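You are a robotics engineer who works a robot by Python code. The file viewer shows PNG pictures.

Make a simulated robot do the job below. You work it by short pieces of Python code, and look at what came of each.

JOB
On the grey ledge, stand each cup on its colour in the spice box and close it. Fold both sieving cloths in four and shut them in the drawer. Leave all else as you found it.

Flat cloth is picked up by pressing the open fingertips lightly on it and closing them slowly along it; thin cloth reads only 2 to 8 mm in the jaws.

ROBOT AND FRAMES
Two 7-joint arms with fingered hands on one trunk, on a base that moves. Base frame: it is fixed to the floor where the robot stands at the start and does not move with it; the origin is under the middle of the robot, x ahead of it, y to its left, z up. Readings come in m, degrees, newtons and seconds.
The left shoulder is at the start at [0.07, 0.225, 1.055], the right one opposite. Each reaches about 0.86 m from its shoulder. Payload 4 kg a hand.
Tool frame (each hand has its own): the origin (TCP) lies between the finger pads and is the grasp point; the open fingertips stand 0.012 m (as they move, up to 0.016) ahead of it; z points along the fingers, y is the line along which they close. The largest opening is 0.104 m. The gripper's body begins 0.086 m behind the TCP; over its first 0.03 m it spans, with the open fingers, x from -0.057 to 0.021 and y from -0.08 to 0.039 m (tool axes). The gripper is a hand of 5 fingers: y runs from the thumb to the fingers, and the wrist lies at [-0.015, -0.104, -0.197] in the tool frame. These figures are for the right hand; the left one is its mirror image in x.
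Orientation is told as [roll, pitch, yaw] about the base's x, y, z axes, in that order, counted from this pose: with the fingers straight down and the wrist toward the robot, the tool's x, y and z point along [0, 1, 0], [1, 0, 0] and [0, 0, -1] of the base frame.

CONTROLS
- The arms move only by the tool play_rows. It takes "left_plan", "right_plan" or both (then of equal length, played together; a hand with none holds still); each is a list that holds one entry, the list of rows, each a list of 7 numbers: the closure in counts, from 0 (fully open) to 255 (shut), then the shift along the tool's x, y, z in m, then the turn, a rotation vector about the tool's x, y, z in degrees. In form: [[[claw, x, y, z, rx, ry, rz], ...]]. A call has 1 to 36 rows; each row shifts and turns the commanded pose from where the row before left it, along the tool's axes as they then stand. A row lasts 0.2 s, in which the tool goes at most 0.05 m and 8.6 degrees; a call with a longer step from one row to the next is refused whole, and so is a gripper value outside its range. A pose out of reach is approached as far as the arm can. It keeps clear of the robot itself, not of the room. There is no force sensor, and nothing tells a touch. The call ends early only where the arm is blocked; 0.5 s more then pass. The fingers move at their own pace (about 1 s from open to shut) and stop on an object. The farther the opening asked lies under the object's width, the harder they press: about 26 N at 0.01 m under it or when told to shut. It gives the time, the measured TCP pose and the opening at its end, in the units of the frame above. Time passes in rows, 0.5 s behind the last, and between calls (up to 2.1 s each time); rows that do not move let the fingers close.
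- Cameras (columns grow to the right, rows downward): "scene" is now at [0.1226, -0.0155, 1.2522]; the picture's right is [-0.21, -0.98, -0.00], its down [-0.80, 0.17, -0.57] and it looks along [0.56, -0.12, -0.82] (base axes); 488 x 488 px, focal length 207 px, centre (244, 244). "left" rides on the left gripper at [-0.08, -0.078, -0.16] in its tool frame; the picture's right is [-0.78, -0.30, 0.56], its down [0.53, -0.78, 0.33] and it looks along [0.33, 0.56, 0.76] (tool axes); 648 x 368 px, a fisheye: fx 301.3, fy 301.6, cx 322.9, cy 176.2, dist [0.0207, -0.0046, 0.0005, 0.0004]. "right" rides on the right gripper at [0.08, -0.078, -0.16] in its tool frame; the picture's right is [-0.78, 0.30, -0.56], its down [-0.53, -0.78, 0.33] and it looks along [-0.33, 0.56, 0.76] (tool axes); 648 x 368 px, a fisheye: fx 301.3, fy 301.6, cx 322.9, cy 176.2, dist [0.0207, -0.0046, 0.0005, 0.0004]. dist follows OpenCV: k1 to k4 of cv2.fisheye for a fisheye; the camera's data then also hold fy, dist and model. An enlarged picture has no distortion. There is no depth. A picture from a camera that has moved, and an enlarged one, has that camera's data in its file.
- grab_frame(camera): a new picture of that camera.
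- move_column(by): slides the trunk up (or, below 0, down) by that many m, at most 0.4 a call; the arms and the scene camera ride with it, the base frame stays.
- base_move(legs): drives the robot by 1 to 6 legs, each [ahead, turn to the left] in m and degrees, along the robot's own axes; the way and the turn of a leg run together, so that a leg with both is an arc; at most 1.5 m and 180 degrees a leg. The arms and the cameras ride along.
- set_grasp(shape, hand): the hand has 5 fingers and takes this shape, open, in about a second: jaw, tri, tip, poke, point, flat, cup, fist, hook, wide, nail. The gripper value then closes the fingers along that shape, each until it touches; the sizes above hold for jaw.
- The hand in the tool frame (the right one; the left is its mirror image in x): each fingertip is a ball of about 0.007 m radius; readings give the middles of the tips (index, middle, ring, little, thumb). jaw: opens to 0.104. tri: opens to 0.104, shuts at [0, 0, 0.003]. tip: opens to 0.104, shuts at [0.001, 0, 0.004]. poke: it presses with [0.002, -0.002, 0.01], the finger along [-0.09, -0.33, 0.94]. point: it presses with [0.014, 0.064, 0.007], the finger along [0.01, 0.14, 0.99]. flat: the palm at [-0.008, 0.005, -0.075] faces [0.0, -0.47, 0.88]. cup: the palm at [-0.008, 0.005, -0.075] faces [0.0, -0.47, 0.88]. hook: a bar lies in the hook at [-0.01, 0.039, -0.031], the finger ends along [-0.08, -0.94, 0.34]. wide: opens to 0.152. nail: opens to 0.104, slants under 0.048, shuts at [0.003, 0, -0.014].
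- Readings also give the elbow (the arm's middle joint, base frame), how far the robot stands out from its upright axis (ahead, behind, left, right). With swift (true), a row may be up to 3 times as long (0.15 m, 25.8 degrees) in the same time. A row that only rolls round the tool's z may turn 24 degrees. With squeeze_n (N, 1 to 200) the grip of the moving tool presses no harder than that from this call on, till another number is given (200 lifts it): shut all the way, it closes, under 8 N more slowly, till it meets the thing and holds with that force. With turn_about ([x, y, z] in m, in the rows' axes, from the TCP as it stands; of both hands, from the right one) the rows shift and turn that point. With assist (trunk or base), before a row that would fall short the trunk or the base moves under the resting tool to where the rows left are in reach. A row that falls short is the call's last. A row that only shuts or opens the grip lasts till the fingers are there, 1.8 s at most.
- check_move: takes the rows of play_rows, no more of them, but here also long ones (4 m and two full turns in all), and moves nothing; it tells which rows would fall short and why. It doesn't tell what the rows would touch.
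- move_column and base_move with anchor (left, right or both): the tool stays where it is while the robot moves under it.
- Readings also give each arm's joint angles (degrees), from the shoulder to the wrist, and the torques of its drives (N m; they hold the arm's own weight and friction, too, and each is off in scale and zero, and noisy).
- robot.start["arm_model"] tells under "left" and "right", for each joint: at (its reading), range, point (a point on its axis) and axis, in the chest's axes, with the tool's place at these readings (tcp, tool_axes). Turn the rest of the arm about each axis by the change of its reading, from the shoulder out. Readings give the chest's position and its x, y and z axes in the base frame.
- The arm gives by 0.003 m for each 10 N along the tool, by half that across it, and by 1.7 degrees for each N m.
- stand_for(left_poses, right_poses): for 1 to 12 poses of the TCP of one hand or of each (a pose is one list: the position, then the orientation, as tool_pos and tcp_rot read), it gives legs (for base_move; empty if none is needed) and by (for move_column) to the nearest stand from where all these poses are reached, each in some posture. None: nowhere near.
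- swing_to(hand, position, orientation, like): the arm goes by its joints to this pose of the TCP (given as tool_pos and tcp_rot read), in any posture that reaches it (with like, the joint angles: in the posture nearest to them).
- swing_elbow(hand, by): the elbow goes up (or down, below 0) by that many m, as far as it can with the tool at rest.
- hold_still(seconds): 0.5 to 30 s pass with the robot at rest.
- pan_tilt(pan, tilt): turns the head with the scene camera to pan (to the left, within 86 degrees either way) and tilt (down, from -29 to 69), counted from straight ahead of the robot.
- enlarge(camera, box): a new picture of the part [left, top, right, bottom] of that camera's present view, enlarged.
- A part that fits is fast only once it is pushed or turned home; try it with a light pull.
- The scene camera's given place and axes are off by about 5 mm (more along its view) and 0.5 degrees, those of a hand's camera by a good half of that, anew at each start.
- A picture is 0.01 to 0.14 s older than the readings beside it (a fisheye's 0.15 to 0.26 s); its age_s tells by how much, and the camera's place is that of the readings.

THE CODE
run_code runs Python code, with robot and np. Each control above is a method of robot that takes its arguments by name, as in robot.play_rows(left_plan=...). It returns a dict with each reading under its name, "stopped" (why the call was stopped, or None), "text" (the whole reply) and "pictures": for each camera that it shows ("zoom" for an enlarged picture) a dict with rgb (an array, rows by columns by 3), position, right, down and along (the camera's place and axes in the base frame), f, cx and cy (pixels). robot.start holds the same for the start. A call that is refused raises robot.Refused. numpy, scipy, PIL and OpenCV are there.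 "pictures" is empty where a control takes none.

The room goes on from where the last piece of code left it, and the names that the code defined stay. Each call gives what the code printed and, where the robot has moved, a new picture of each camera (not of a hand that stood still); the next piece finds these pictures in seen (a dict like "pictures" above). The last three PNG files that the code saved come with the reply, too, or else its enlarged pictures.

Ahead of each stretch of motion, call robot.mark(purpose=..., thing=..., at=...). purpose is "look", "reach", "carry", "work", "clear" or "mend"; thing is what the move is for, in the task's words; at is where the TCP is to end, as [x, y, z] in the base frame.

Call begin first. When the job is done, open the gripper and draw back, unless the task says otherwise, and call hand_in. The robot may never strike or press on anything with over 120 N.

Request:
begin()

```text
The code runs in /workdir/runs/start0.
clock: 0.0
left_tool_pos: [0.5321, 0.1787, 0.8368]
left_tcp_rot: [0.0, 0.0, 0.0]
left_grip_width: 0.1036
left_shape: jaw
left_fingertips: [[-0.0061, 0.0575, 0.0033], [0.0113, 0.0591, 0.004], [0.0276, 0.0607, 0.0003], [0.0427, 0.0569, -0.0182], [-0.0002, -0.0595, 0.0023]]
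left_joint angles: [32.3, 12.1, -14.3, 119.0, 11.3, -111.0, 19.6]
left_joint torques: [13.03, -0.26, 2.84, 4.67, -0.25, 0.76, -0.05]
left_elbow: [0.259, 0.289, 0.791]
right_tool_pos: [0.4486, -0.3198, 0.8588]
right_tcp_rot: [0.0, 0.0, 0.0]
right_grip_width: 0.1036
right_shape: jaw
right_fingertips: [[0.0056, 0.0578, 0.0029], [-0.0108, 0.059, 0.0038], [-0.0279, 0.0587, 0.0002], [-0.0428, 0.0571, -0.0184], [-0.0004, -0.0591, 0.0018]]
right_joint angles: [17.3, 51.0, 1.5, 132.5, 48.6, -99.5, 31.3]
right_joint torques: [8.17, 8.09, 5.04, 2.01, -0.13, 0.73, -0.03]
right_elbow: [0.151, -0.482, 0.863]
trunk travel left (down, up): [-0.55, 0.39]
robot x, y, heading: [-0.0013, 0.0002, -0.1]
stands out: [0.61, 0.27, 0.35, 0.56]
chest position: [0.0001, 0.0, 1.0545]
chest axes: [[1.0, 0.0, -0.0001], [0.0, 1.0, 0.0001], [0.0001, -0.0001, 1.0]]
head pan, tilt: [-12.2, 55.1]
at 0 s; pictures: scene, right, left
```

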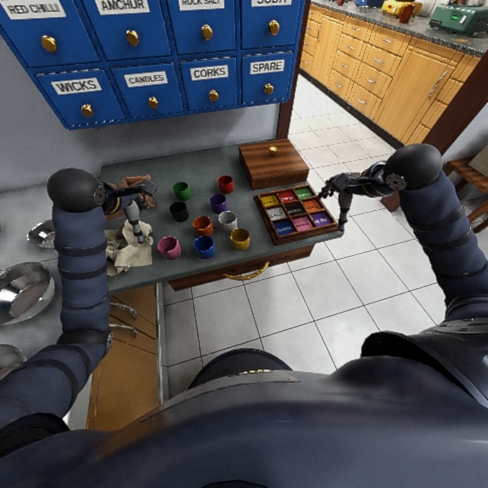

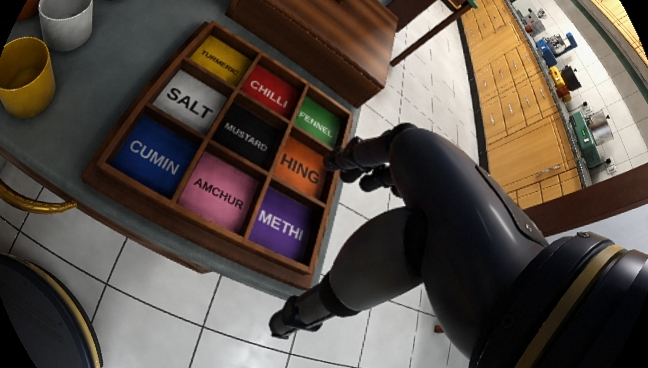

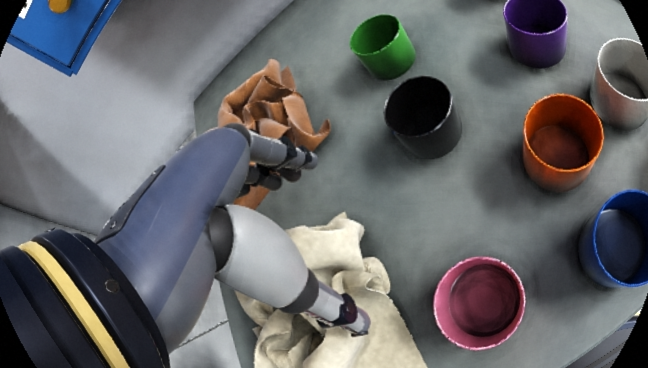

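```python
import numpy as np, cv2, os
from PIL import Image
print(robot.start.keys())
print(robot.start['arm_model'])
for k,v in robot.start['pictures'].items():
    print(k,{a:b for a,b in v.items() if a!='rgb'})
z1=robot.enlarge(camera='scene',box=[90,130,350,300])
z2=robot.enlarge(camera='scene',box=[225,130,355,260])
z3=robot.enlarge(camera='scene',box=[140,160,270,290])
print({a:b for a,b in z1['pictures']['zoom'].items() if a!='rgb'}, z1['pictures']['zoom']['rgb'].shape)
```

```text
dict_keys(['stopped', 'text', 'clock', 'left_tool_pos', 'left_tcp_rot', 'left_grip_width', 'left_shape', 'left_fingertips', 'left_joint angles', 'left_joint torques', 'left_elbow', 'right_tool_pos', 'right_tcp_rot', 'right_grip_width', 'right_shape', 'right_fingertips', 'right_joint angles', 'right_joint torques', 'right_elbow', 'trunk travel left (down, up)', 'robot x, y, heading', 'stands out', 'chest position', 'chest axes', 'head pan, tilt', 'pictures', 'arm_model'])
{'left': {'at': [32.27, 12.1, -14.29, 119.04, 11.29, -110.98, 19.56], 'range': [[-66.0, 170.0], [-23.0, 147.0], [-147.0, 147.0], [2.0, 144.0], [-164.0, 164.0], [-115.0, 115.0], [-172.0, 172.0]], 'point': [[0.0699, 0.1551, 0.0001], [0.0699, 0.2251, 0.0001], [0.1216, 0.2458, -0.0818], [0.2591, 0.2894, -0.2633], [0.3248, 0.2597, -0.1922], [0.4274, 0.1938, -0.0203], [0.4605, 0.1938, -0.0642]], 'axis': [[0.0, -1.0, 0.0001], [0.8454, 0.0, 0.5341], [-0.5222, -0.2096, 0.8267], [-0.1001, -0.9476, -0.3035], [-0.4869, 0.3126, -0.8156], [-0.268, -0.9422, -0.2012], [-0.6019, 0.0007, 0.7986]], 'slides': [False, False, False, False, False, False, False], 'tcp': [0.5319, 0.1787, -0.2175], 'tool_axes': [[0.0007, 1.0, -0.0003], [1.0, -0.0007, 0.0001], [0.0001, -0.0003, -1.0]]}, 'right': {'at': [17.28, 51.0, 1.54, 132.45, 48.64, -99.53,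 31.25], 'range': [[-66.0, 170.0], [-23.0, 147.0], [-147.0, 147.0], [2.0, 144.0], [-164.0, 164.0], [-115.0, 115.0], [-172.0, 172.0]], 'point': [[0.0699, -0.1549, 0.0001], [0.0699, -0.2249, 0.0001], [0.0884, -0.3019, -0.0594], [0.1505, -0.4817, -0.1918], [0.223, -0.4426, -0.133], [0.3439, -0.3346, 0.0018], [0.377, -0.3347, -0.0421]], 'axis': [[0.0, -1.0, 0.0001], [-0.9548, 0.0, -0.2972], [0.187, -0.7772, -0.6008], [-0.2565, -0.629, 0.7339], [0.5734, 0.5122, 0.6394], [0.4145, -0.8546, 0.3128], [0.6019, -0.0004, -0.7985]], 'slides': [False, False, False, False, False, False, False], 'tcp': [0.4483, -0.3197, -0.1954], 'tool_axes': [[-0.0002, 1.0, -0.0006], [1.0, 0.0002, 0.0002], [0.0002, -0.0006, -1.0]]}}
scene {'position': array([ 0.1226, -0.0155,  1.2522]), 'right': array([-2.107e-01, -9.776e-01, -1.000e-04]), 'down': array([-0.8015,  0.1728, -0.5725]), 'along': array([ 0.5596, -0.1206, -0.8199]), 'f': 206.8, 'cx': 244.0, 'cy': 244.0, 'age_s': 0.023}
right {'position': array([ 0.3705, -0.2407,  1.019 ]), 'right': array([ 0.2964, -0.7762,  0.5565]), 'down': array([-0.7763, -0.5351, -0.3331]), 'along': array([ 0.5564, -0.3333, -0.7612]), 'f': 301.3, 'cx': 322.9, 'cy': 176.2, 'fy': 301.6, 'dist': array([ 0.0207, -0.0046,  0.0005,  0.0004]), 'model': 'fisheye', 'age_s': 0.185}
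left {'position': array([0.4548, 0.0988, 0.9962]), 'right': array([-0.2954, -0.7762, -0.557 ]), 'down': array([-0.777 ,  0.5344, -0.3326]), 'along': array([ 0.5559,  0.3345, -0.7611]), 'f': 301.3, 'cx': 322.9, 'cy': 176.2, 'fy': 301.6, 'dist': array([ 0.0207, -0.0046,  0.0005,  0.0004]), 'model': 'fisheye', 'age_s': 0.18}
{'position': array([ 0.1226, -0.0155,  1.2522]), 'right': array([-2.107e-01, -9.776e-01, -1.000e-04]), 'down': array([-0.8015,  0.1728, -0.5725]), 'along': array([ 0.5596, -0.1206, -0.8199]), 'f': 388.2, 'cx': 289.0, 'cy': 298.4, 'age_s': 0.023} (488, 488, 3)
at 0 s; pictures: 002_zoom.png, 003_zoom.png, 004_zoom.png
```

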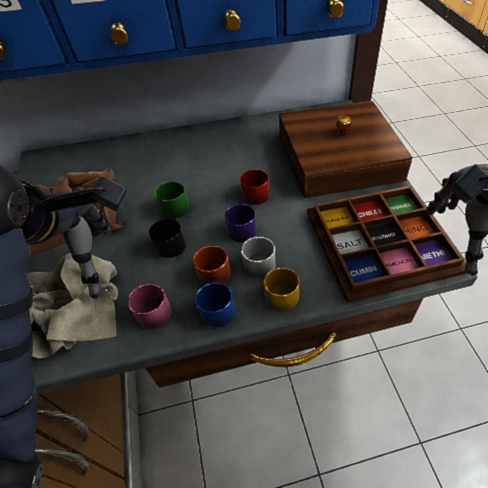

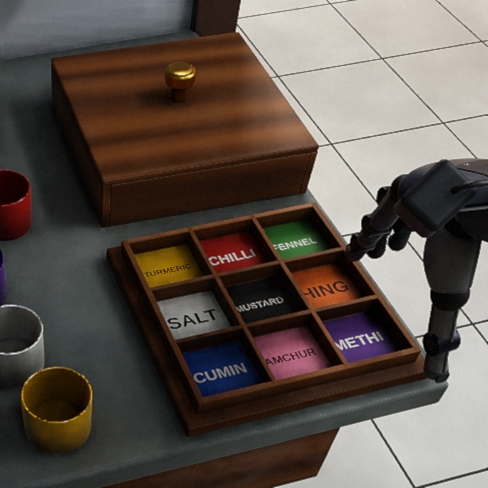

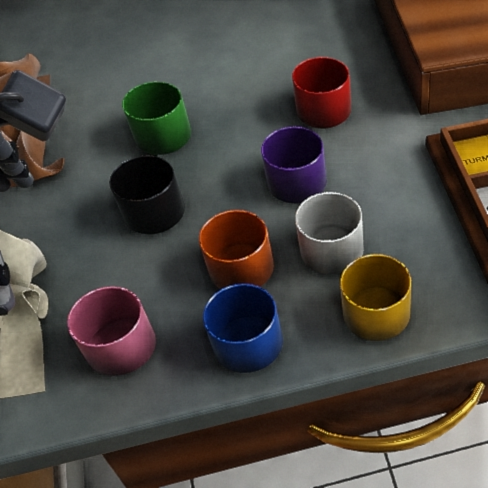

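```python
from scipy.spatial.transform import Rotation as Rot
from scipy.optimize import least_squares
np.set_printoptions(precision=4,suppress=True,linewidth=160)
def ray(c,u,v):
    if c.get('model')=='fisheye':
        x=(u-c['cx'])/c['f']; y=(v-c['cy'])/c['fy']
        td=np.hypot(x,y); k=c['dist']; th=td
        for _ in range(20):
            t2=th*th
            fth=th*(1+k[0]*t2+k[1]*t2**2+k[2]*t2**3+k[3]*t2**4)-td
            d=1+3*k[0]*t2+5*k[1]*t2**2+7*k[2]*t2**3+9*k[3]*t2**4
            th-=fth/d
        s=np.sin(th)/td if td>1e-9 else 1
        d=np.array([x*s,y*s,np.cos(th)])
    else:
        d=np.array([(u-c['cx'])/c['f'],(v-c['cy'])/c.get('fy',c['f']),1.0])
    w=d[0]*np.array(c['right'])+d[1]*np.array(c['down'])+d[2]*np.array(c['along'])
    return np.array(c['position']),w/np.linalg.norm(w)
def proj(c,P):
    P=np.asarray(P,float); d=P-np.array(c['position'])
    x=d@np.array(c['right']); y=d@np.array(c['down']); z=d@np.array(c['along'])
    if c.get('model')=='fisheye':
        r=np.hypot(x,y); th=np.arctan2(r,z); k=c['dist']; t2=th*th
        td=th*(1+k[0]*t2+k[1]*t2**2+k[2]*t2**3+k[3]*t2**4)
        s=td/np.maximum(r,1e-9)
        return np.stack([c['cx']+c['f']*x*s,c['cy']+c['fy']*y*s],-1)
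    return np.stack([c['cx']+c['f']*x/z,c['cy']+c.get('fy',c['f'])*y/z],-1)
def onz(c,u,v,z):
    p,d=ray(c,u,v); return p+d*(z-p[2])/d[2]
def tri(*obs):
    A=np.zeros((3,3));b=np.zeros(3);R=[]
    for c,u,v in obs:
        p,d=ray(c,u,v);M=np.eye(3)-np.outer(d,d);A+=M;b+=M@p;R.append((p,M))
    X=np.linalg.solve(A,b)
    return X,[round(float(np.linalg.norm(M@(X-p))),4) for p,M in R]
def save(name,rgb,scale=1):
    im=np.asarray(rgb).astype(np.uint8)
    if scale!=1: im=cv2.resize(im,None,fx=scale,fy=scale,interpolation=cv2.INTER_CUBIC)
    Image.fromarray(im).save(name)
def zoom(cam,box):
    return robot.enlarge(camera=cam,box=box)['pictures']['zoom']
S0=robot.start['pictures']['scene'];R0=robot.start['pictures']['right'];L0=robot.start['pictures']['left']
Z1=z1['pictures']['zoom'];Z2=z2['pictures']['zoom'];Z3=z3['pictures']['zoom']
ZR=zoom('right',[70,0,370,300])
ZL=zoom('left',[330,0,648,360])
ZL2=zoom('left',[170,30,470,368])
print(ZR['rgb'].shape,ZL['rgb'].shape,{a:b for a,b in ZR.items() if a!='rgb'})
```

```text
(648, 648, 3) (648, 648, 3) {'position': array([ 0.3705, -0.2407,  1.019 ]), 'right': array([ 0.2964, -0.7762,  0.5565]), 'down': array([-0.7763, -0.5351, -0.3331]), 'along': array([ 0.5564, -0.3333, -0.7612]), 'f': 438.5, 'cx': 568.6, 'cy': 394.6, 'age_s': 0.185}
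at 0 s; pictures: 005_zoom.png, 006_zoom.png, 007_zoom.png
```

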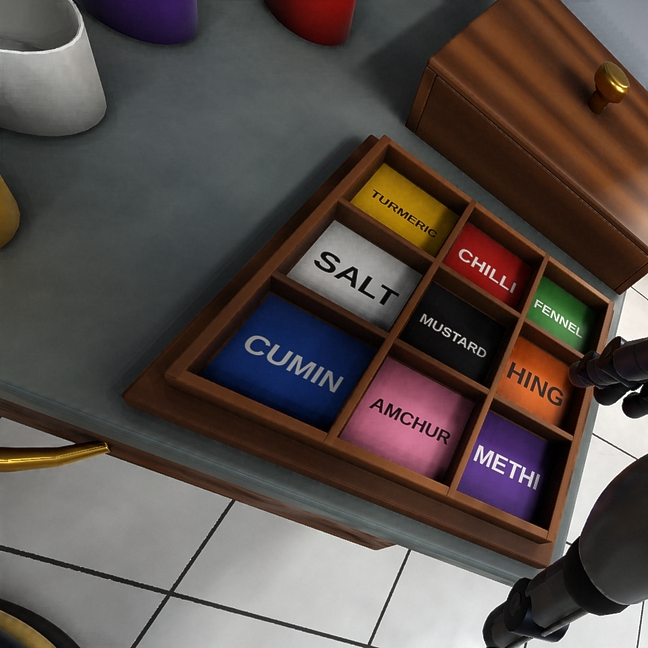

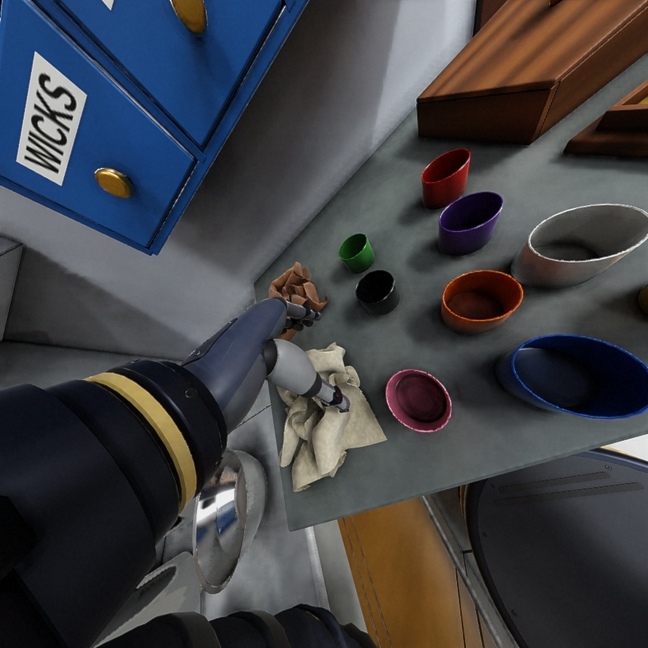

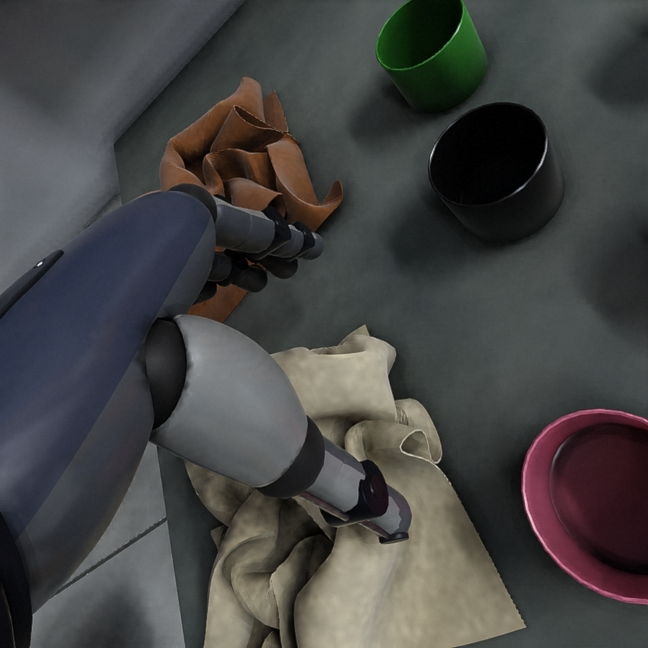

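```python
print('tray BL',tri((Z2,122,240),(ZR,386,136)))
print('tray BR',tri((Z2,316,202),(ZR,613,300)))
print('tray FL',tri((Z2,197,403),(ZR,165,376)))
print('tray FR',tri((Z2,420,351),(ZR,549,541)))
print('plate BL',tri((Z2,107,248),(ZR,369,135)))
print('plate FL',tri((Z2,188,432),(ZR,123,396)))
print('lid top FL',tri((Z2,104,180),(ZR,430,60),(ZL,558,82)))
print('lid bot FL',tri((Z2,103,226),(ZR,407,126),(ZL,533,143)))
print('knob',tri((Z2,180,70),(ZR,612,76)))
print('pink',tri((Z3,105,315),(L0,479,303)))
print('orange',tri((Z3,235,235),(L0,563,132)))
print('green',tri((Z3,154,102),(L0,375,35)))
print('black',tri((Z3,142,180),(L0,419,106)))
save('a.png',S0['rgb'],2);save('b.png',R0['rgb'],2);save('c.png',L0['rgb'],2)
```

```text
tray BL (array([ 0.6007, -0.1616,  0.8125]), [0.0005, 0.0005])
tray BR (array([ 0.6039, -0.3326,  0.8212]), [0.0014, 0.0014])
tray FL (array([ 0.4244, -0.1728,  0.8107]), [0.0018, 0.0018])
tray FR (array([ 0.4367, -0.3499,  0.8114]), [0.0012, 0.0012])
plate BL (array([ 0.6061, -0.1506,  0.8005]), [0.0, 0.0])
plate FL (array([ 0.4134, -0.1639,  0.7947]), [0.0003, 0.0003])
lid top FL (array([ 0.652 , -0.156 ,  0.8355]), [0.002, 0.0014, 0.001])
lid bot FL (array([ 0.6521, -0.1564,  0.7863]), [0.0025, 0.0013, 0.0017])
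knob (array([ 0.7422, -0.2477,  0.8691]), [0.0001, 0.0001])
pink (array([0.4551, 0.1127, 0.8239]), [0.0035, 0.0035])
orange (array([0.5133, 0.0184, 0.8161]), [0.0018, 0.0018])
green (array([0.7118, 0.0748, 0.793 ]), [0.0026, 0.0026])
black (array([0.599 , 0.0857, 0.8041]), [0.0007, 0.0007])
at 0 s; pictures: a.png, b.png, c.png
```

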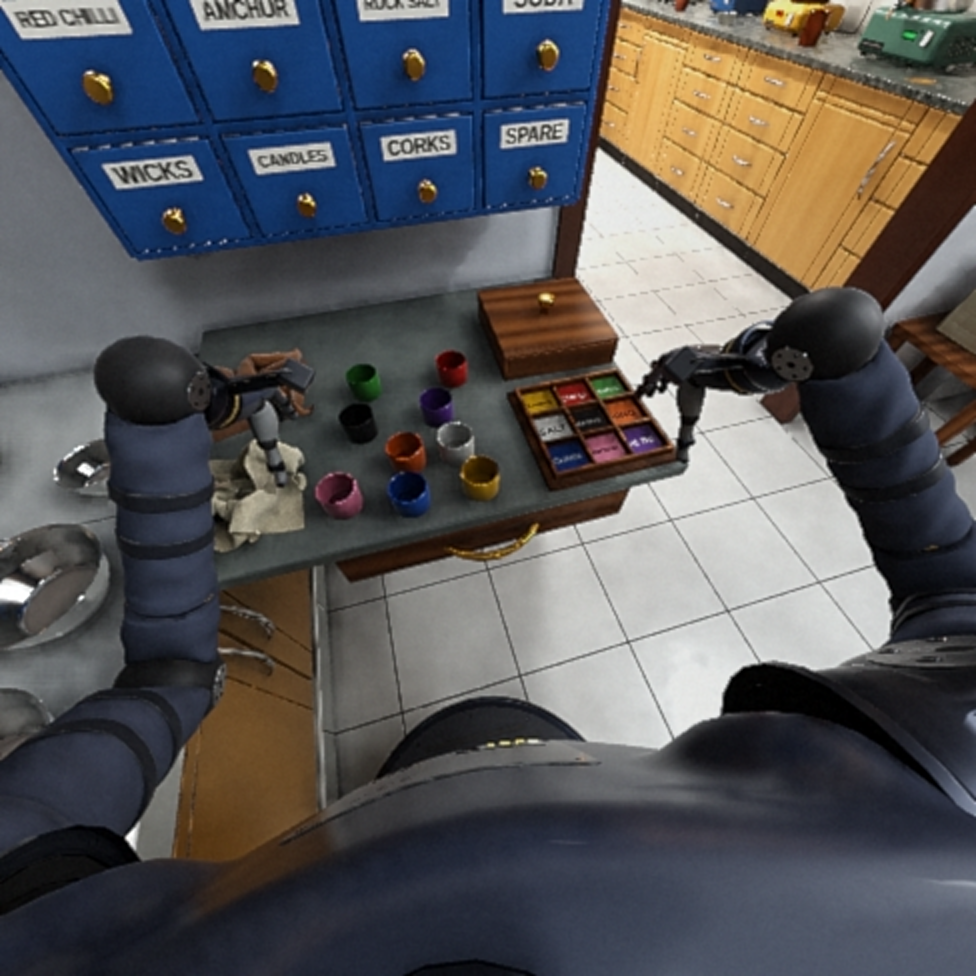

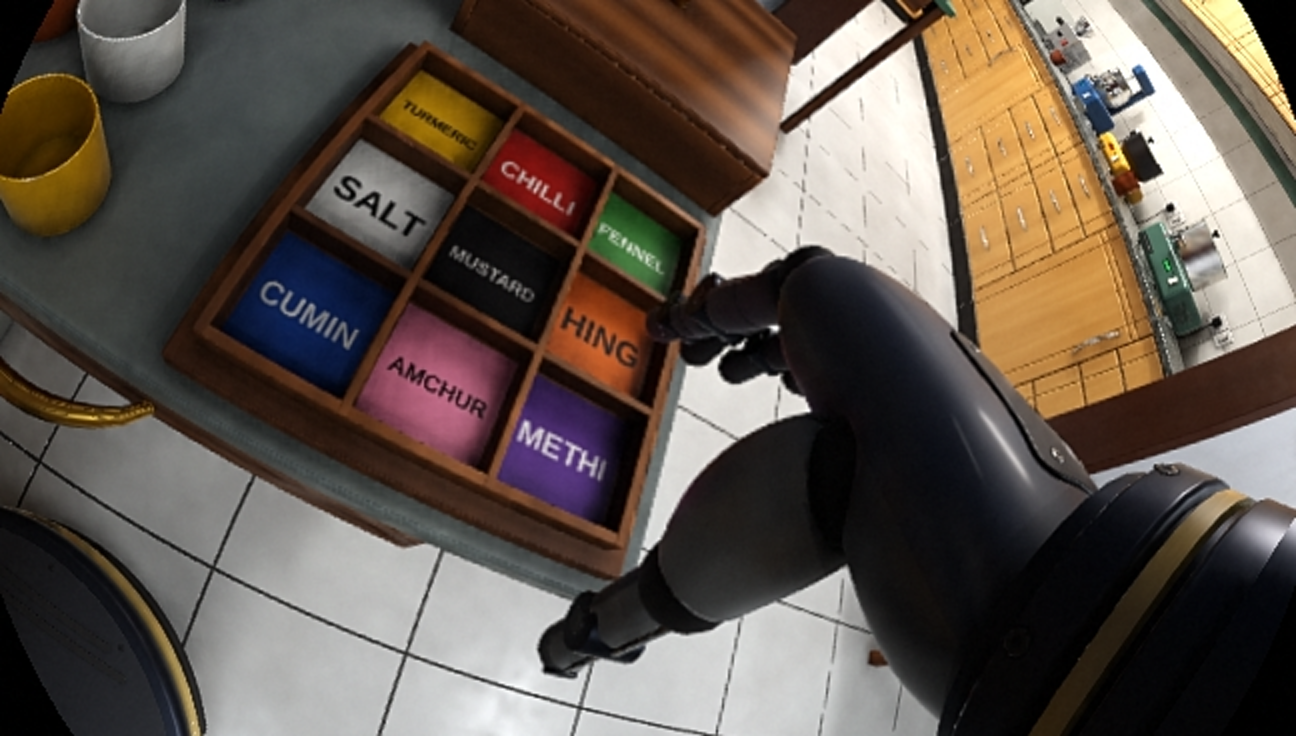

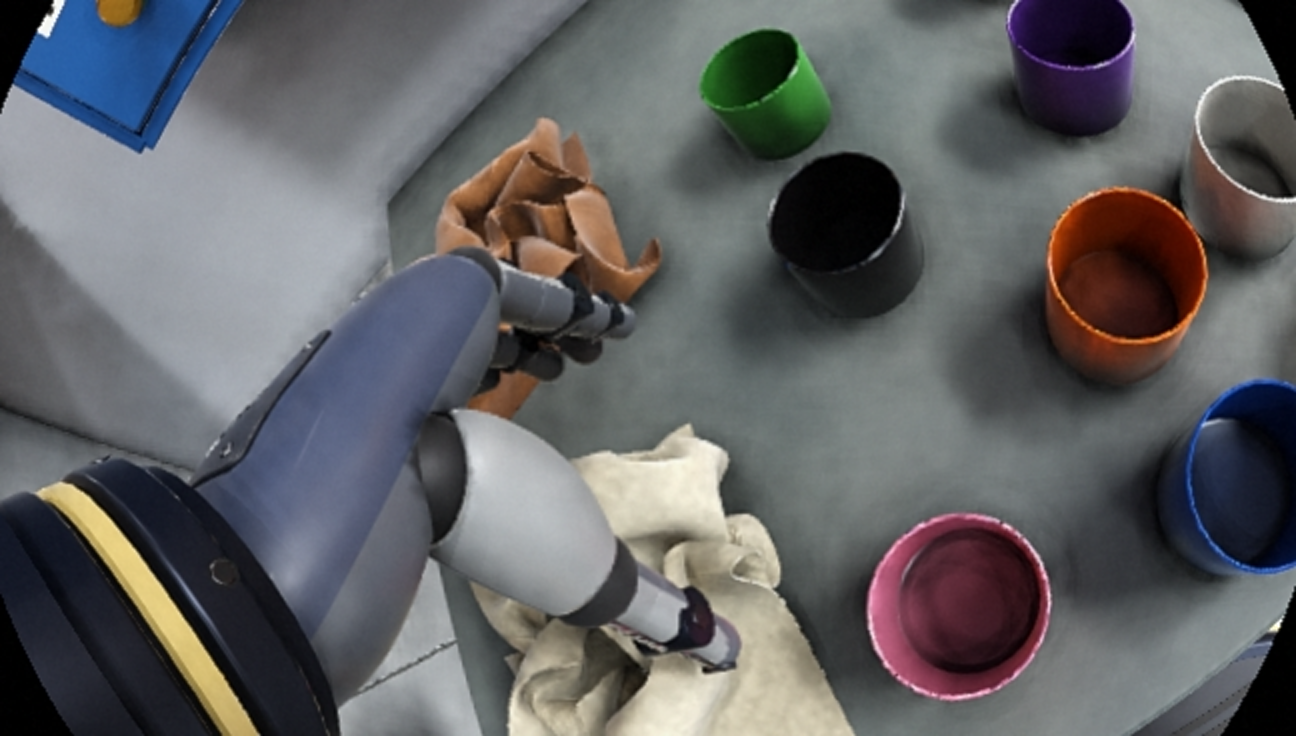

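```python
def ortho(cs,z,xr,yr,res=0.0005):
    # image: up = +x, left = +y
    xs=np.arange(xr[1],xr[0],-res); ys=np.arange(yr[1],yr[0],-res)
    X,Y=np.meshgrid(xs,ys,indexing='ij')
    P=np.stack([X,Y,np.full_like(X,z)],-1)
    out=np.zeros(X.shape+(3,),np.uint8)
    if isinstance(cs,dict): cs=[cs]
    for c in cs:
        uv=proj(c,P).astype(np.float32)
        h,w=c['rgb'].shape[:2]
        front=((P-np.array(c['position']))@np.array(c['along']))>0.01
        m=(uv[...,0]>=0)&(uv[...,0]<=w-1)&(uv[...,1]>=0)&(uv[...,1]<=h-1)&front
        im=cv2.remap(np.ascontiguousarray(c['rgb']).astype(np.uint8),uv[...,0],uv[...,1],cv2.INTER_CUBIC)
        out[m]=im[m]
    return out
def grid(im,xr,yr,res,step=0.05,col=(255,255,0),alpha=0.35):
    o=im.copy()
    for x in np.arange(np.ceil(xr[0]/step)*step,xr[1]+1e-9,step):
        r=int(round((xr[1]-x)/res)); cv2.line(o,(0,r),(o.shape[1],r),col,1)
    for y in np.arange(np.ceil(yr[0]/step)*step,yr[1]+1e-9,step):
        cc=int(round((yr[1]-y)/res)); cv2.line(o,(cc,0),(cc,o.shape[0]),col,1)
    o=cv2.addWeighted(o,alpha,im,1-alpha,0)
    for x in np.arange(np.ceil(xr[0]/step)*step,xr[1]+1e-9,step):
        r=int(round((xr[1]-x)/res)); cv2.putText(o,'%.2f'%x,(2,r-2),cv2.FONT_HERSHEY_SIMPLEX,0.4,col,1,cv2.LINE_AA)
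    for y in np.arange(np.ceil(yr[0]/step)*step,yr[1]+1e-9,step):
        cc=int(round((yr[1]-y)/res)); cv2.putText(o,'%.2f'%y,(cc+2,12),cv2.FONT_HERSHEY_SIMPLEX,0.4,col,1,cv2.LINE_AA)
    return o
def top(name,cs,z,xr,yr,res=0.0005,step=0.05,gamma=1.0):
    im=ortho(cs,z,xr,yr,res)
    if gamma!=1: im=(255*(im/255.)**gamma).astype(np.uint8)
    o=grid(im,xr,yr,res,step)
    if name: save(name,o)
    return o
def tiles(cam,box,n=82):
    l,t,r,b=box; out=[]
    nx=int(np.ceil((r-l)/(n-6))); ny=int(np.ceil((b-t)/(n-6)))
    for x in np.linspace(l,max(l,r-n),nx):
        for y in np.linspace(t,max(t,b-n),ny):
            out.append(zoom(cam,[int(x),int(y),int(x)+n,int(y)+n]))
    return out
ST=tiles('scene',[95,130,350,290])
xr=(0.33,0.92);yr=(-0.42,0.36)
top('a.png',[S0]+ST,0.78,xr,yr,0.0007)
top('b.png',[R0],0.78,xr,yr,0.0007)
top('c.png',[L0],0.78,xr,yr,0.0007)
```

```text
at 0 s; pictures: a.png, b.png, c.png
```

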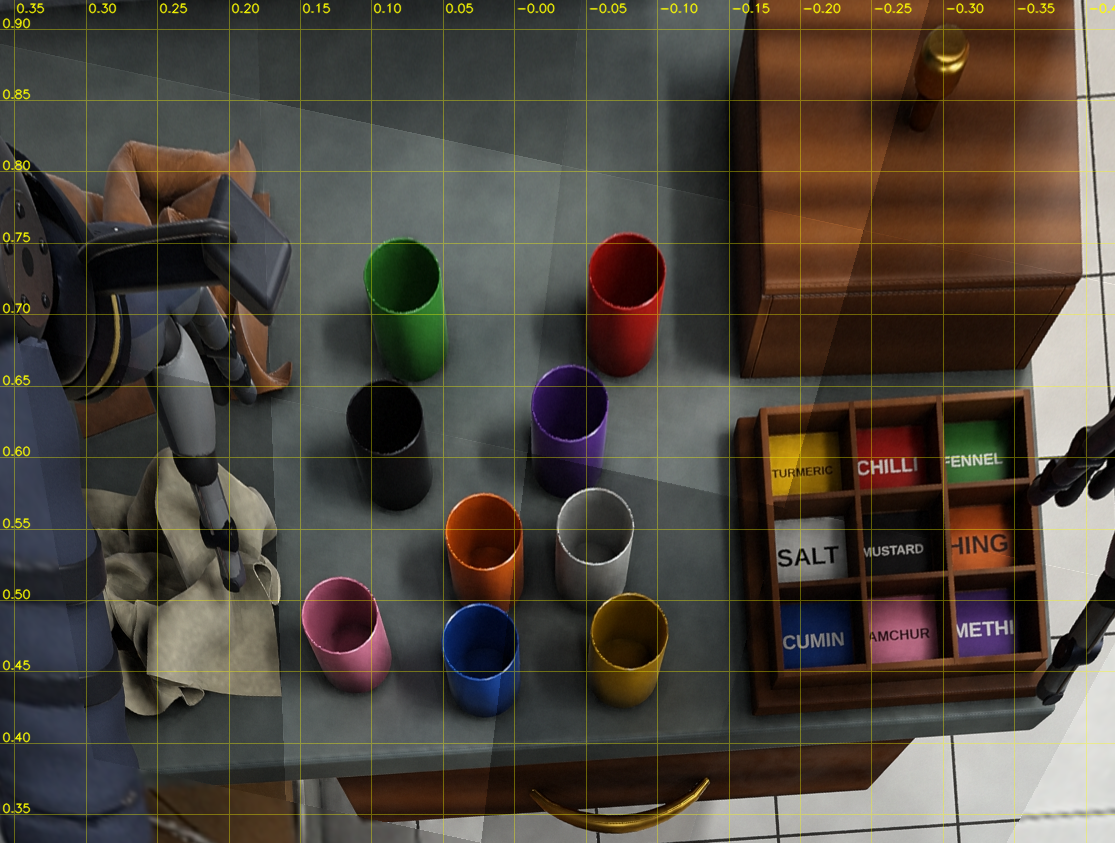

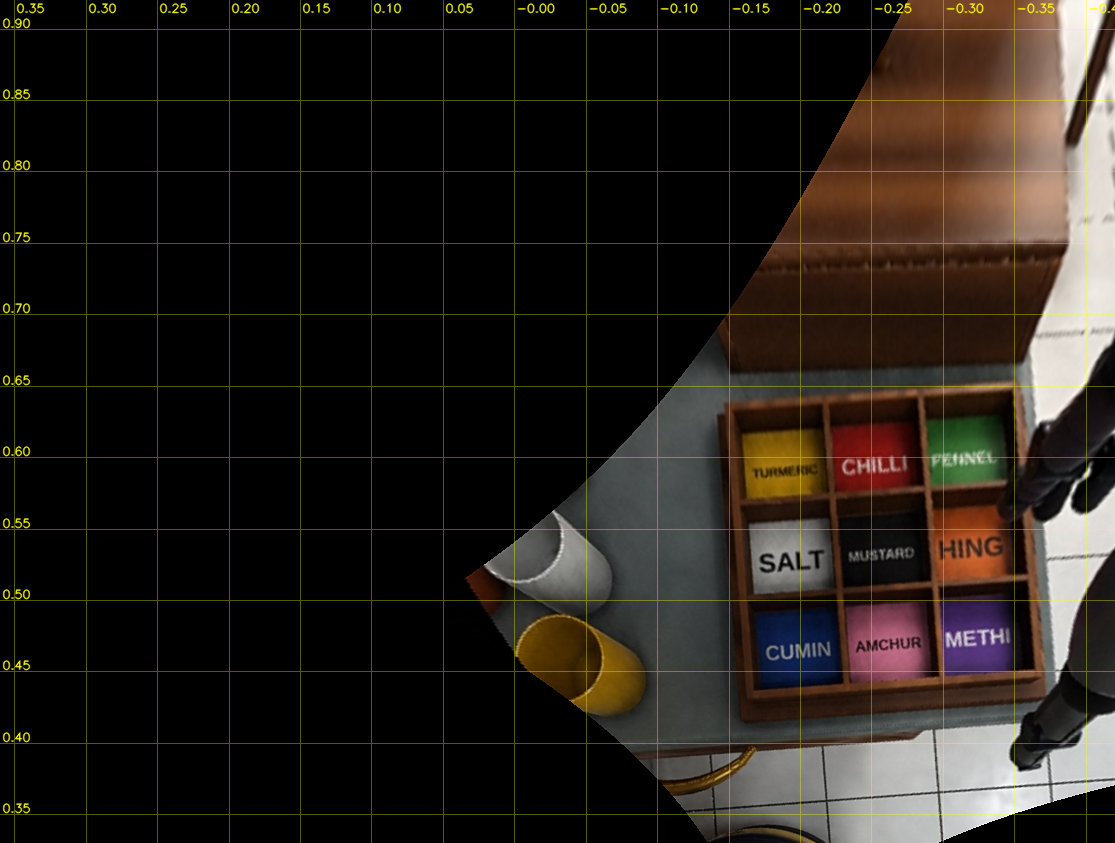

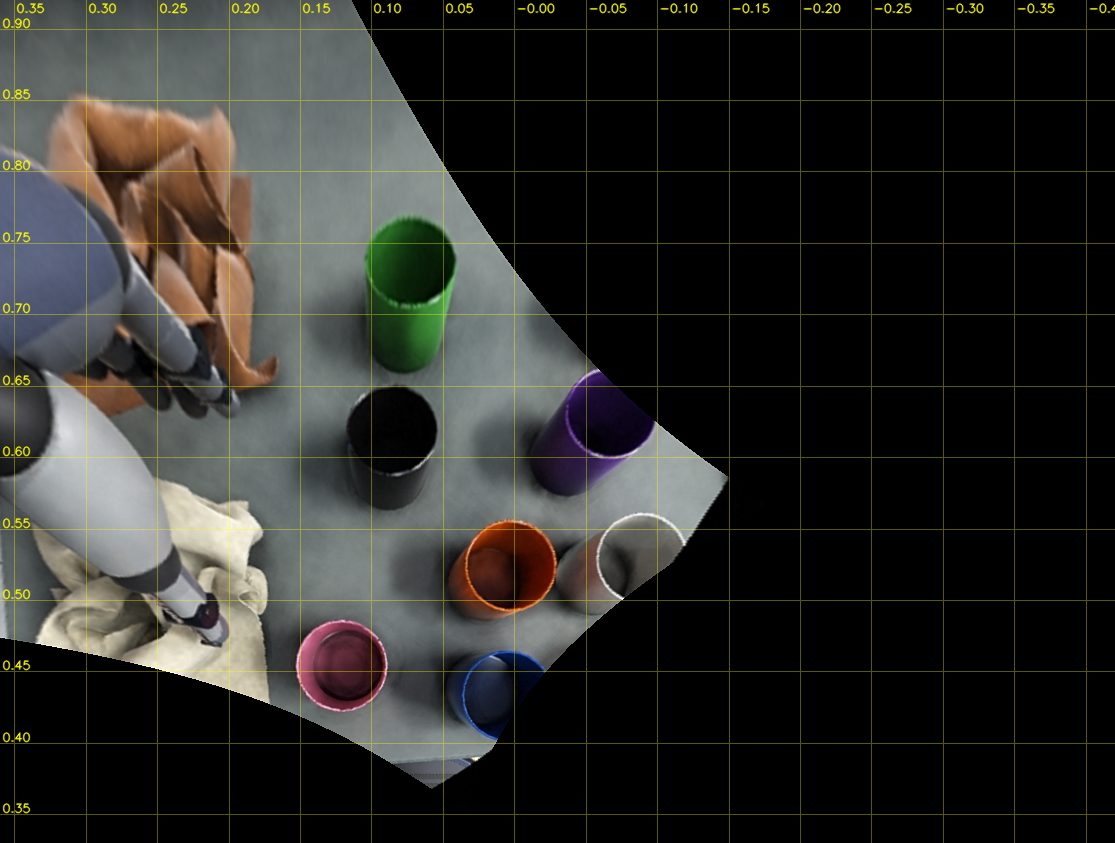

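```python
from scipy.ndimage import gaussian_filter, map_coordinates
def fitcircle(cs,z,xy,r0=0.0245,search=0.008,dr=0.003,res=0.00025,show=False):
    h=r0+search+0.008
    xr=(xy[0]-h,xy[0]+h);yr=(xy[1]-h,xy[1]+h)
    im=ortho(cs,z,xr,yr,res).astype(float)
    valid=cv2.erode((im.sum(-1)>0).astype(np.uint8),np.ones((9,9),np.uint8))
    g=np.sqrt(im+4)
    gx=np.stack([gaussian_filter(g[...,k],1.5,order=(0,1)) for k in range(3)],-1)
    gy=np.stack([gaussian_filter(g[...,k],1.5,order=(1,0)) for k in range(3)],-1)
    th=np.linspace(0,2*np.pi,120,endpoint=False);ct,st=np.cos(th),np.sin(th)
    def score(p):
        cc=h/res+p[0]+p[2]*ct; rr=h/res+p[1]+p[2]*st
        s=0
        for k in range(3):
            a=map_coordinates(gx[...,k],[rr,cc],order=1)*ct+map_coordinates(gy[...,k],[rr,cc],order=1)*st
            s=s+a*a
        v=map_coordinates(valid,[rr,cc],order=0)
        return np.sum(v*np.minimum(np.sqrt(s),0.6)**0.7)
    best=None;n=search/res
    for r in np.arange((r0-dr)/res,(r0+dr)/res+0.1,3):
        for a in np.arange(-n,n+1,3):
            for b in np.arange(-n,n+1,3):
                s=score((a,b,r))
                if best is None or s>best[0]: best=(s,(a,b,r))
    from scipy.optimize import minimize
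    p0=np.array(best[1]);o=minimize(lambda p:-score(p),p0,method='Nelder-Mead',options=dict(initial_simplex=np.vstack([p0,p0+np.eye(3)*1.5])))
    p=o.x
    c=np.array([xy[0]-p[1]*res,xy[1]-p[0]*res,z]); r=p[2]*res
    vis=im.astype(np.uint8).copy()
    for t in th[::3]:
        cv2.circle(vis,(int(round(h/res+p[0]+p[2]*np.cos(t))),int(round(h/res+p[1]+p[2]*np.sin(t)))),1,(0,255,255),-1)
    return c,r,vis
g0={'pink':(0.489,0.122),'blue':(0.471,0.023),'yellow':(0.478,-0.081),'orange':(0.548,0.021),'white':(0.552,-0.056),'black':(0.628,0.090),'purple':(0.638,-0.038),'green':(0.727,0.079),'red':(0.730,-0.079)}
ZRIM=0.822
def lift(c,P,z):
    p=np.array(c['position']);d=np.asarray(P)-p;return p+d*(z-p[2])/d[2]
fs={};vs=[]
for k,v in g0.items():
    P=lift(S0,[v[0],v[1],0.78],ZRIM)
    c,r,vis=fitcircle([S0]+ST,ZRIM,P[:2],search=0.003,dr=0.002);fs[k]=(c,r);vs.append(cv2.resize(vis,(280,280)));print(k,c,round(r,4))
save('a.png',np.vstack([np.hstack(vs[i:i+3]) for i in (0,3,6)]))
LT=[zoom('left',b) for b in ([420,240,540,360],[510,80,630,200],[360,60,480,180],[330,0,450,120],[480,0,580,100],[570,170,648,300],[575,30,648,130])]
RT=[zoom('right',b) for b in ([0,20,100,120],[20,0,110,70])]
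fl={};vs=[]
for k in ['pink','orange','black','green','purple','blue','white']:
    c,r,vis=fitcircle([L0]+LT,ZRIM,fs[k][0][:2],search=0.008,dr=0.002);fl[k]=(c,r);vs.append(cv2.resize(vis,(280,280)));print('L',k,c,round(r,4),c-fs[k][0])
fr={}
for k in ['yellow','white']:
    c,r,vis=fitcircle([R0]+RT,ZRIM,fs[k][0][:2],search=0.008,dr=0.002);fr[k]=(c,r);vs.append(cv2.resize(vis,(280,280)));print('R',k,c,round(r,4),c-fs[k][0])
save('b.png',np.vstack([np.hstack(vs[i:i+3]) for i in (0,3,6)]))
```

```text
pink [0.4579 0.1104 0.822 ] 0.0241
blue [0.4409 0.0212 0.822 ] 0.0237
yellow [ 0.4454 -0.0743  0.822 ] 0.0239
orange [0.5105 0.0182 0.822 ] 0.0233
white [ 0.5123 -0.0524  0.822 ] 0.024
black [0.5828 0.081  0.822 ] 0.0242
purple [ 0.5919 -0.0369  0.822 ] 0.0234
green [0.6736 0.0701 0.822 ] 0.0235
red [ 0.6765 -0.0733  0.822 ] 0.0233
L pink [0.454  0.1178 0.822 ] 0.0252 [-0.004   0.0074  0.    ]
L orange [0.5107 0.0211 0.822 ] 0.0245 [0.0001 0.0029 0.    ]
L black [0.5868 0.0887 0.822 ] 0.0258 [0.004  0.0077 0.    ]
L green [0.6812 0.0776 0.822 ] 0.0245 [0.0076 0.0075 0.    ]
L purple [ 0.5962 -0.0343  0.822 ] 0.025 [0.0043 0.0026 0.    ]
L blue [0.4381 0.0237 0.822 ] 0.0248 [-0.0029  0.0026  0.    ]
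L white [ 0.5151 -0.0519  0.822 ] 0.0248 [0.0028 0.0005 0.    ]
R yellow [ 0.4436 -0.0686  0.822 ] 0.0243 [-0.0018  0.0057  0.    ]
R white [ 0.5131 -0.0451  0.822 ] 0.0241 [0.0008 0.0072 0.    ]
at 0 s; pictures: a.png, b.png
```

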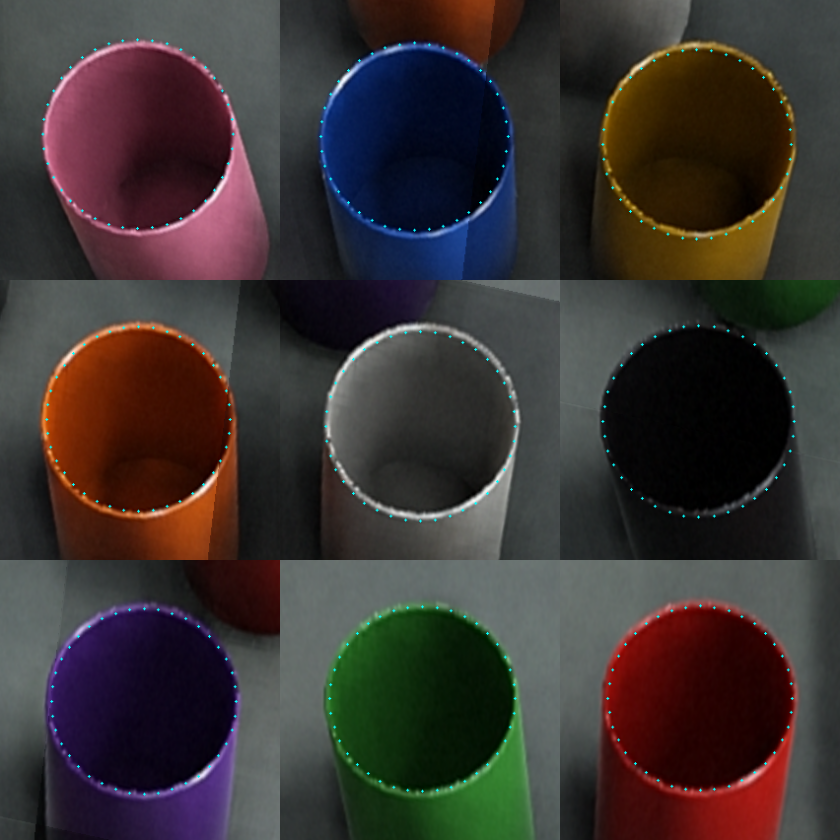

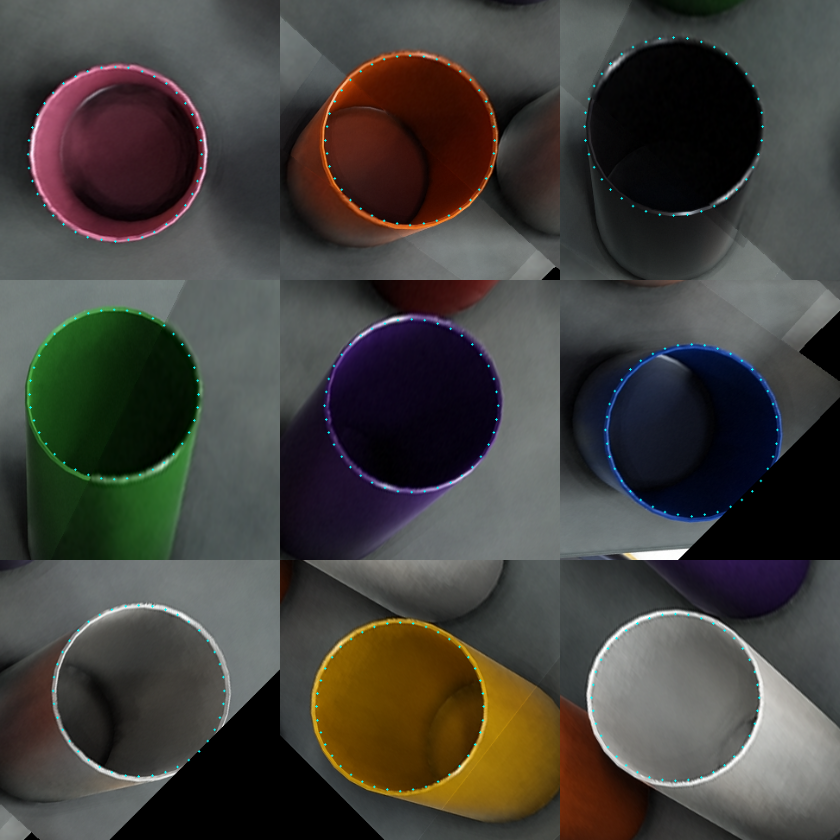

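```python
RT2=[zoom('right',b) for b in ([70,100,210,240],[130,10,270,150],[230,50,370,190],[190,160,330,300],[150,90,290,230])]
xr=(0.40,0.64);yr=(-0.38,-0.14)
a=top(None,[S0]+ST,0.813,xr,yr,0.0003,0.02,0.7)
b=top(None,[R0]+RT2,0.813,xr,yr,0.0003,0.02,0.7)
save('a.png',a);save('b.png',b)
def toolR(rpy):
    B=np.array([[0,1,0],[1,0,0],[0,0,-1.]]).T
    return Rot.from_euler('xyz',rpy,degrees=True).as_matrix()@B
def tips(r,h):
    R=toolR(r[h+'_tcp_rot']);return np.array(r[h+'_tool_pos'])+np.array(r[h+'_fingertips'])@R.T
def virt(cs,P,half=0.02,n=240):
    # virtual view centred on P
    c0=cs[0];p=np.array(c0['position']);d=np.asarray(P)-p;D=np.linalg.norm(d);d/=D
    r=np.array(c0['right'])-d*(d@np.array(c0['right']));r/=np.linalg.norm(r);dn=np.cross(d,r)
    f=n/2/(half/D);V=dict(position=p,right=r,down=dn,along=d,f=f,cx=n/2,cy=n/2)
    u,v=np.meshgrid(np.arange(n),np.arange(n));Q=p+d+((u-n/2)/f)[...,None]*r+((v-n/2)/f)[...,None]*dn
    out=np.zeros((n,n,3),np.uint8)
    for c in cs:
        uv=proj(c,Q).astype(np.float32);h,w=c['rgb'].shape[:2]
        m=(uv[...,0]>=0)&(uv[...,0]<=w-1)&(uv[...,1]>=0)&(uv[...,1]<=h-1)
        im=cv2.remap(np.ascontiguousarray(c['rgb']).astype(np.uint8),uv[...,0],uv[...,1],cv2.INTER_CUBIC);out[m]=im[m]
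    V['rgb']=out;return V
def zoomat(cam,c,P,n=82):
    u,v=proj(c,P);h,w=c['rgb'].shape[:2]
    l=int(np.clip(u-n/2,0,w-n));t=int(np.clip(v-n/2,0,h-n));return zoom(cam,[l,t,l+n,t+n])
vs=[];TV={}
for cam,c,h in (('scene',S0,'left'),('scene',S0,'right'),('left',L0,'left'),('right',R0,'right')):
    T=tips(robot.start,h)
    for i in (0,4):
        V=virt([c,zoomat(cam,c,T[i])],T[i],0.02,280);TV[cam,h,i]=V
        im=(255*(V['rgb']/255.)**0.6).astype(np.uint8);cv2.circle(im,(140,140),49,(0,255,255),1);vs.append(im)
save('c.png',np.vstack([np.hstack(vs[:4]),np.hstack(vs[4:])]))
```

```text
at 0 s; pictures: a.png, b.png, c.png
```

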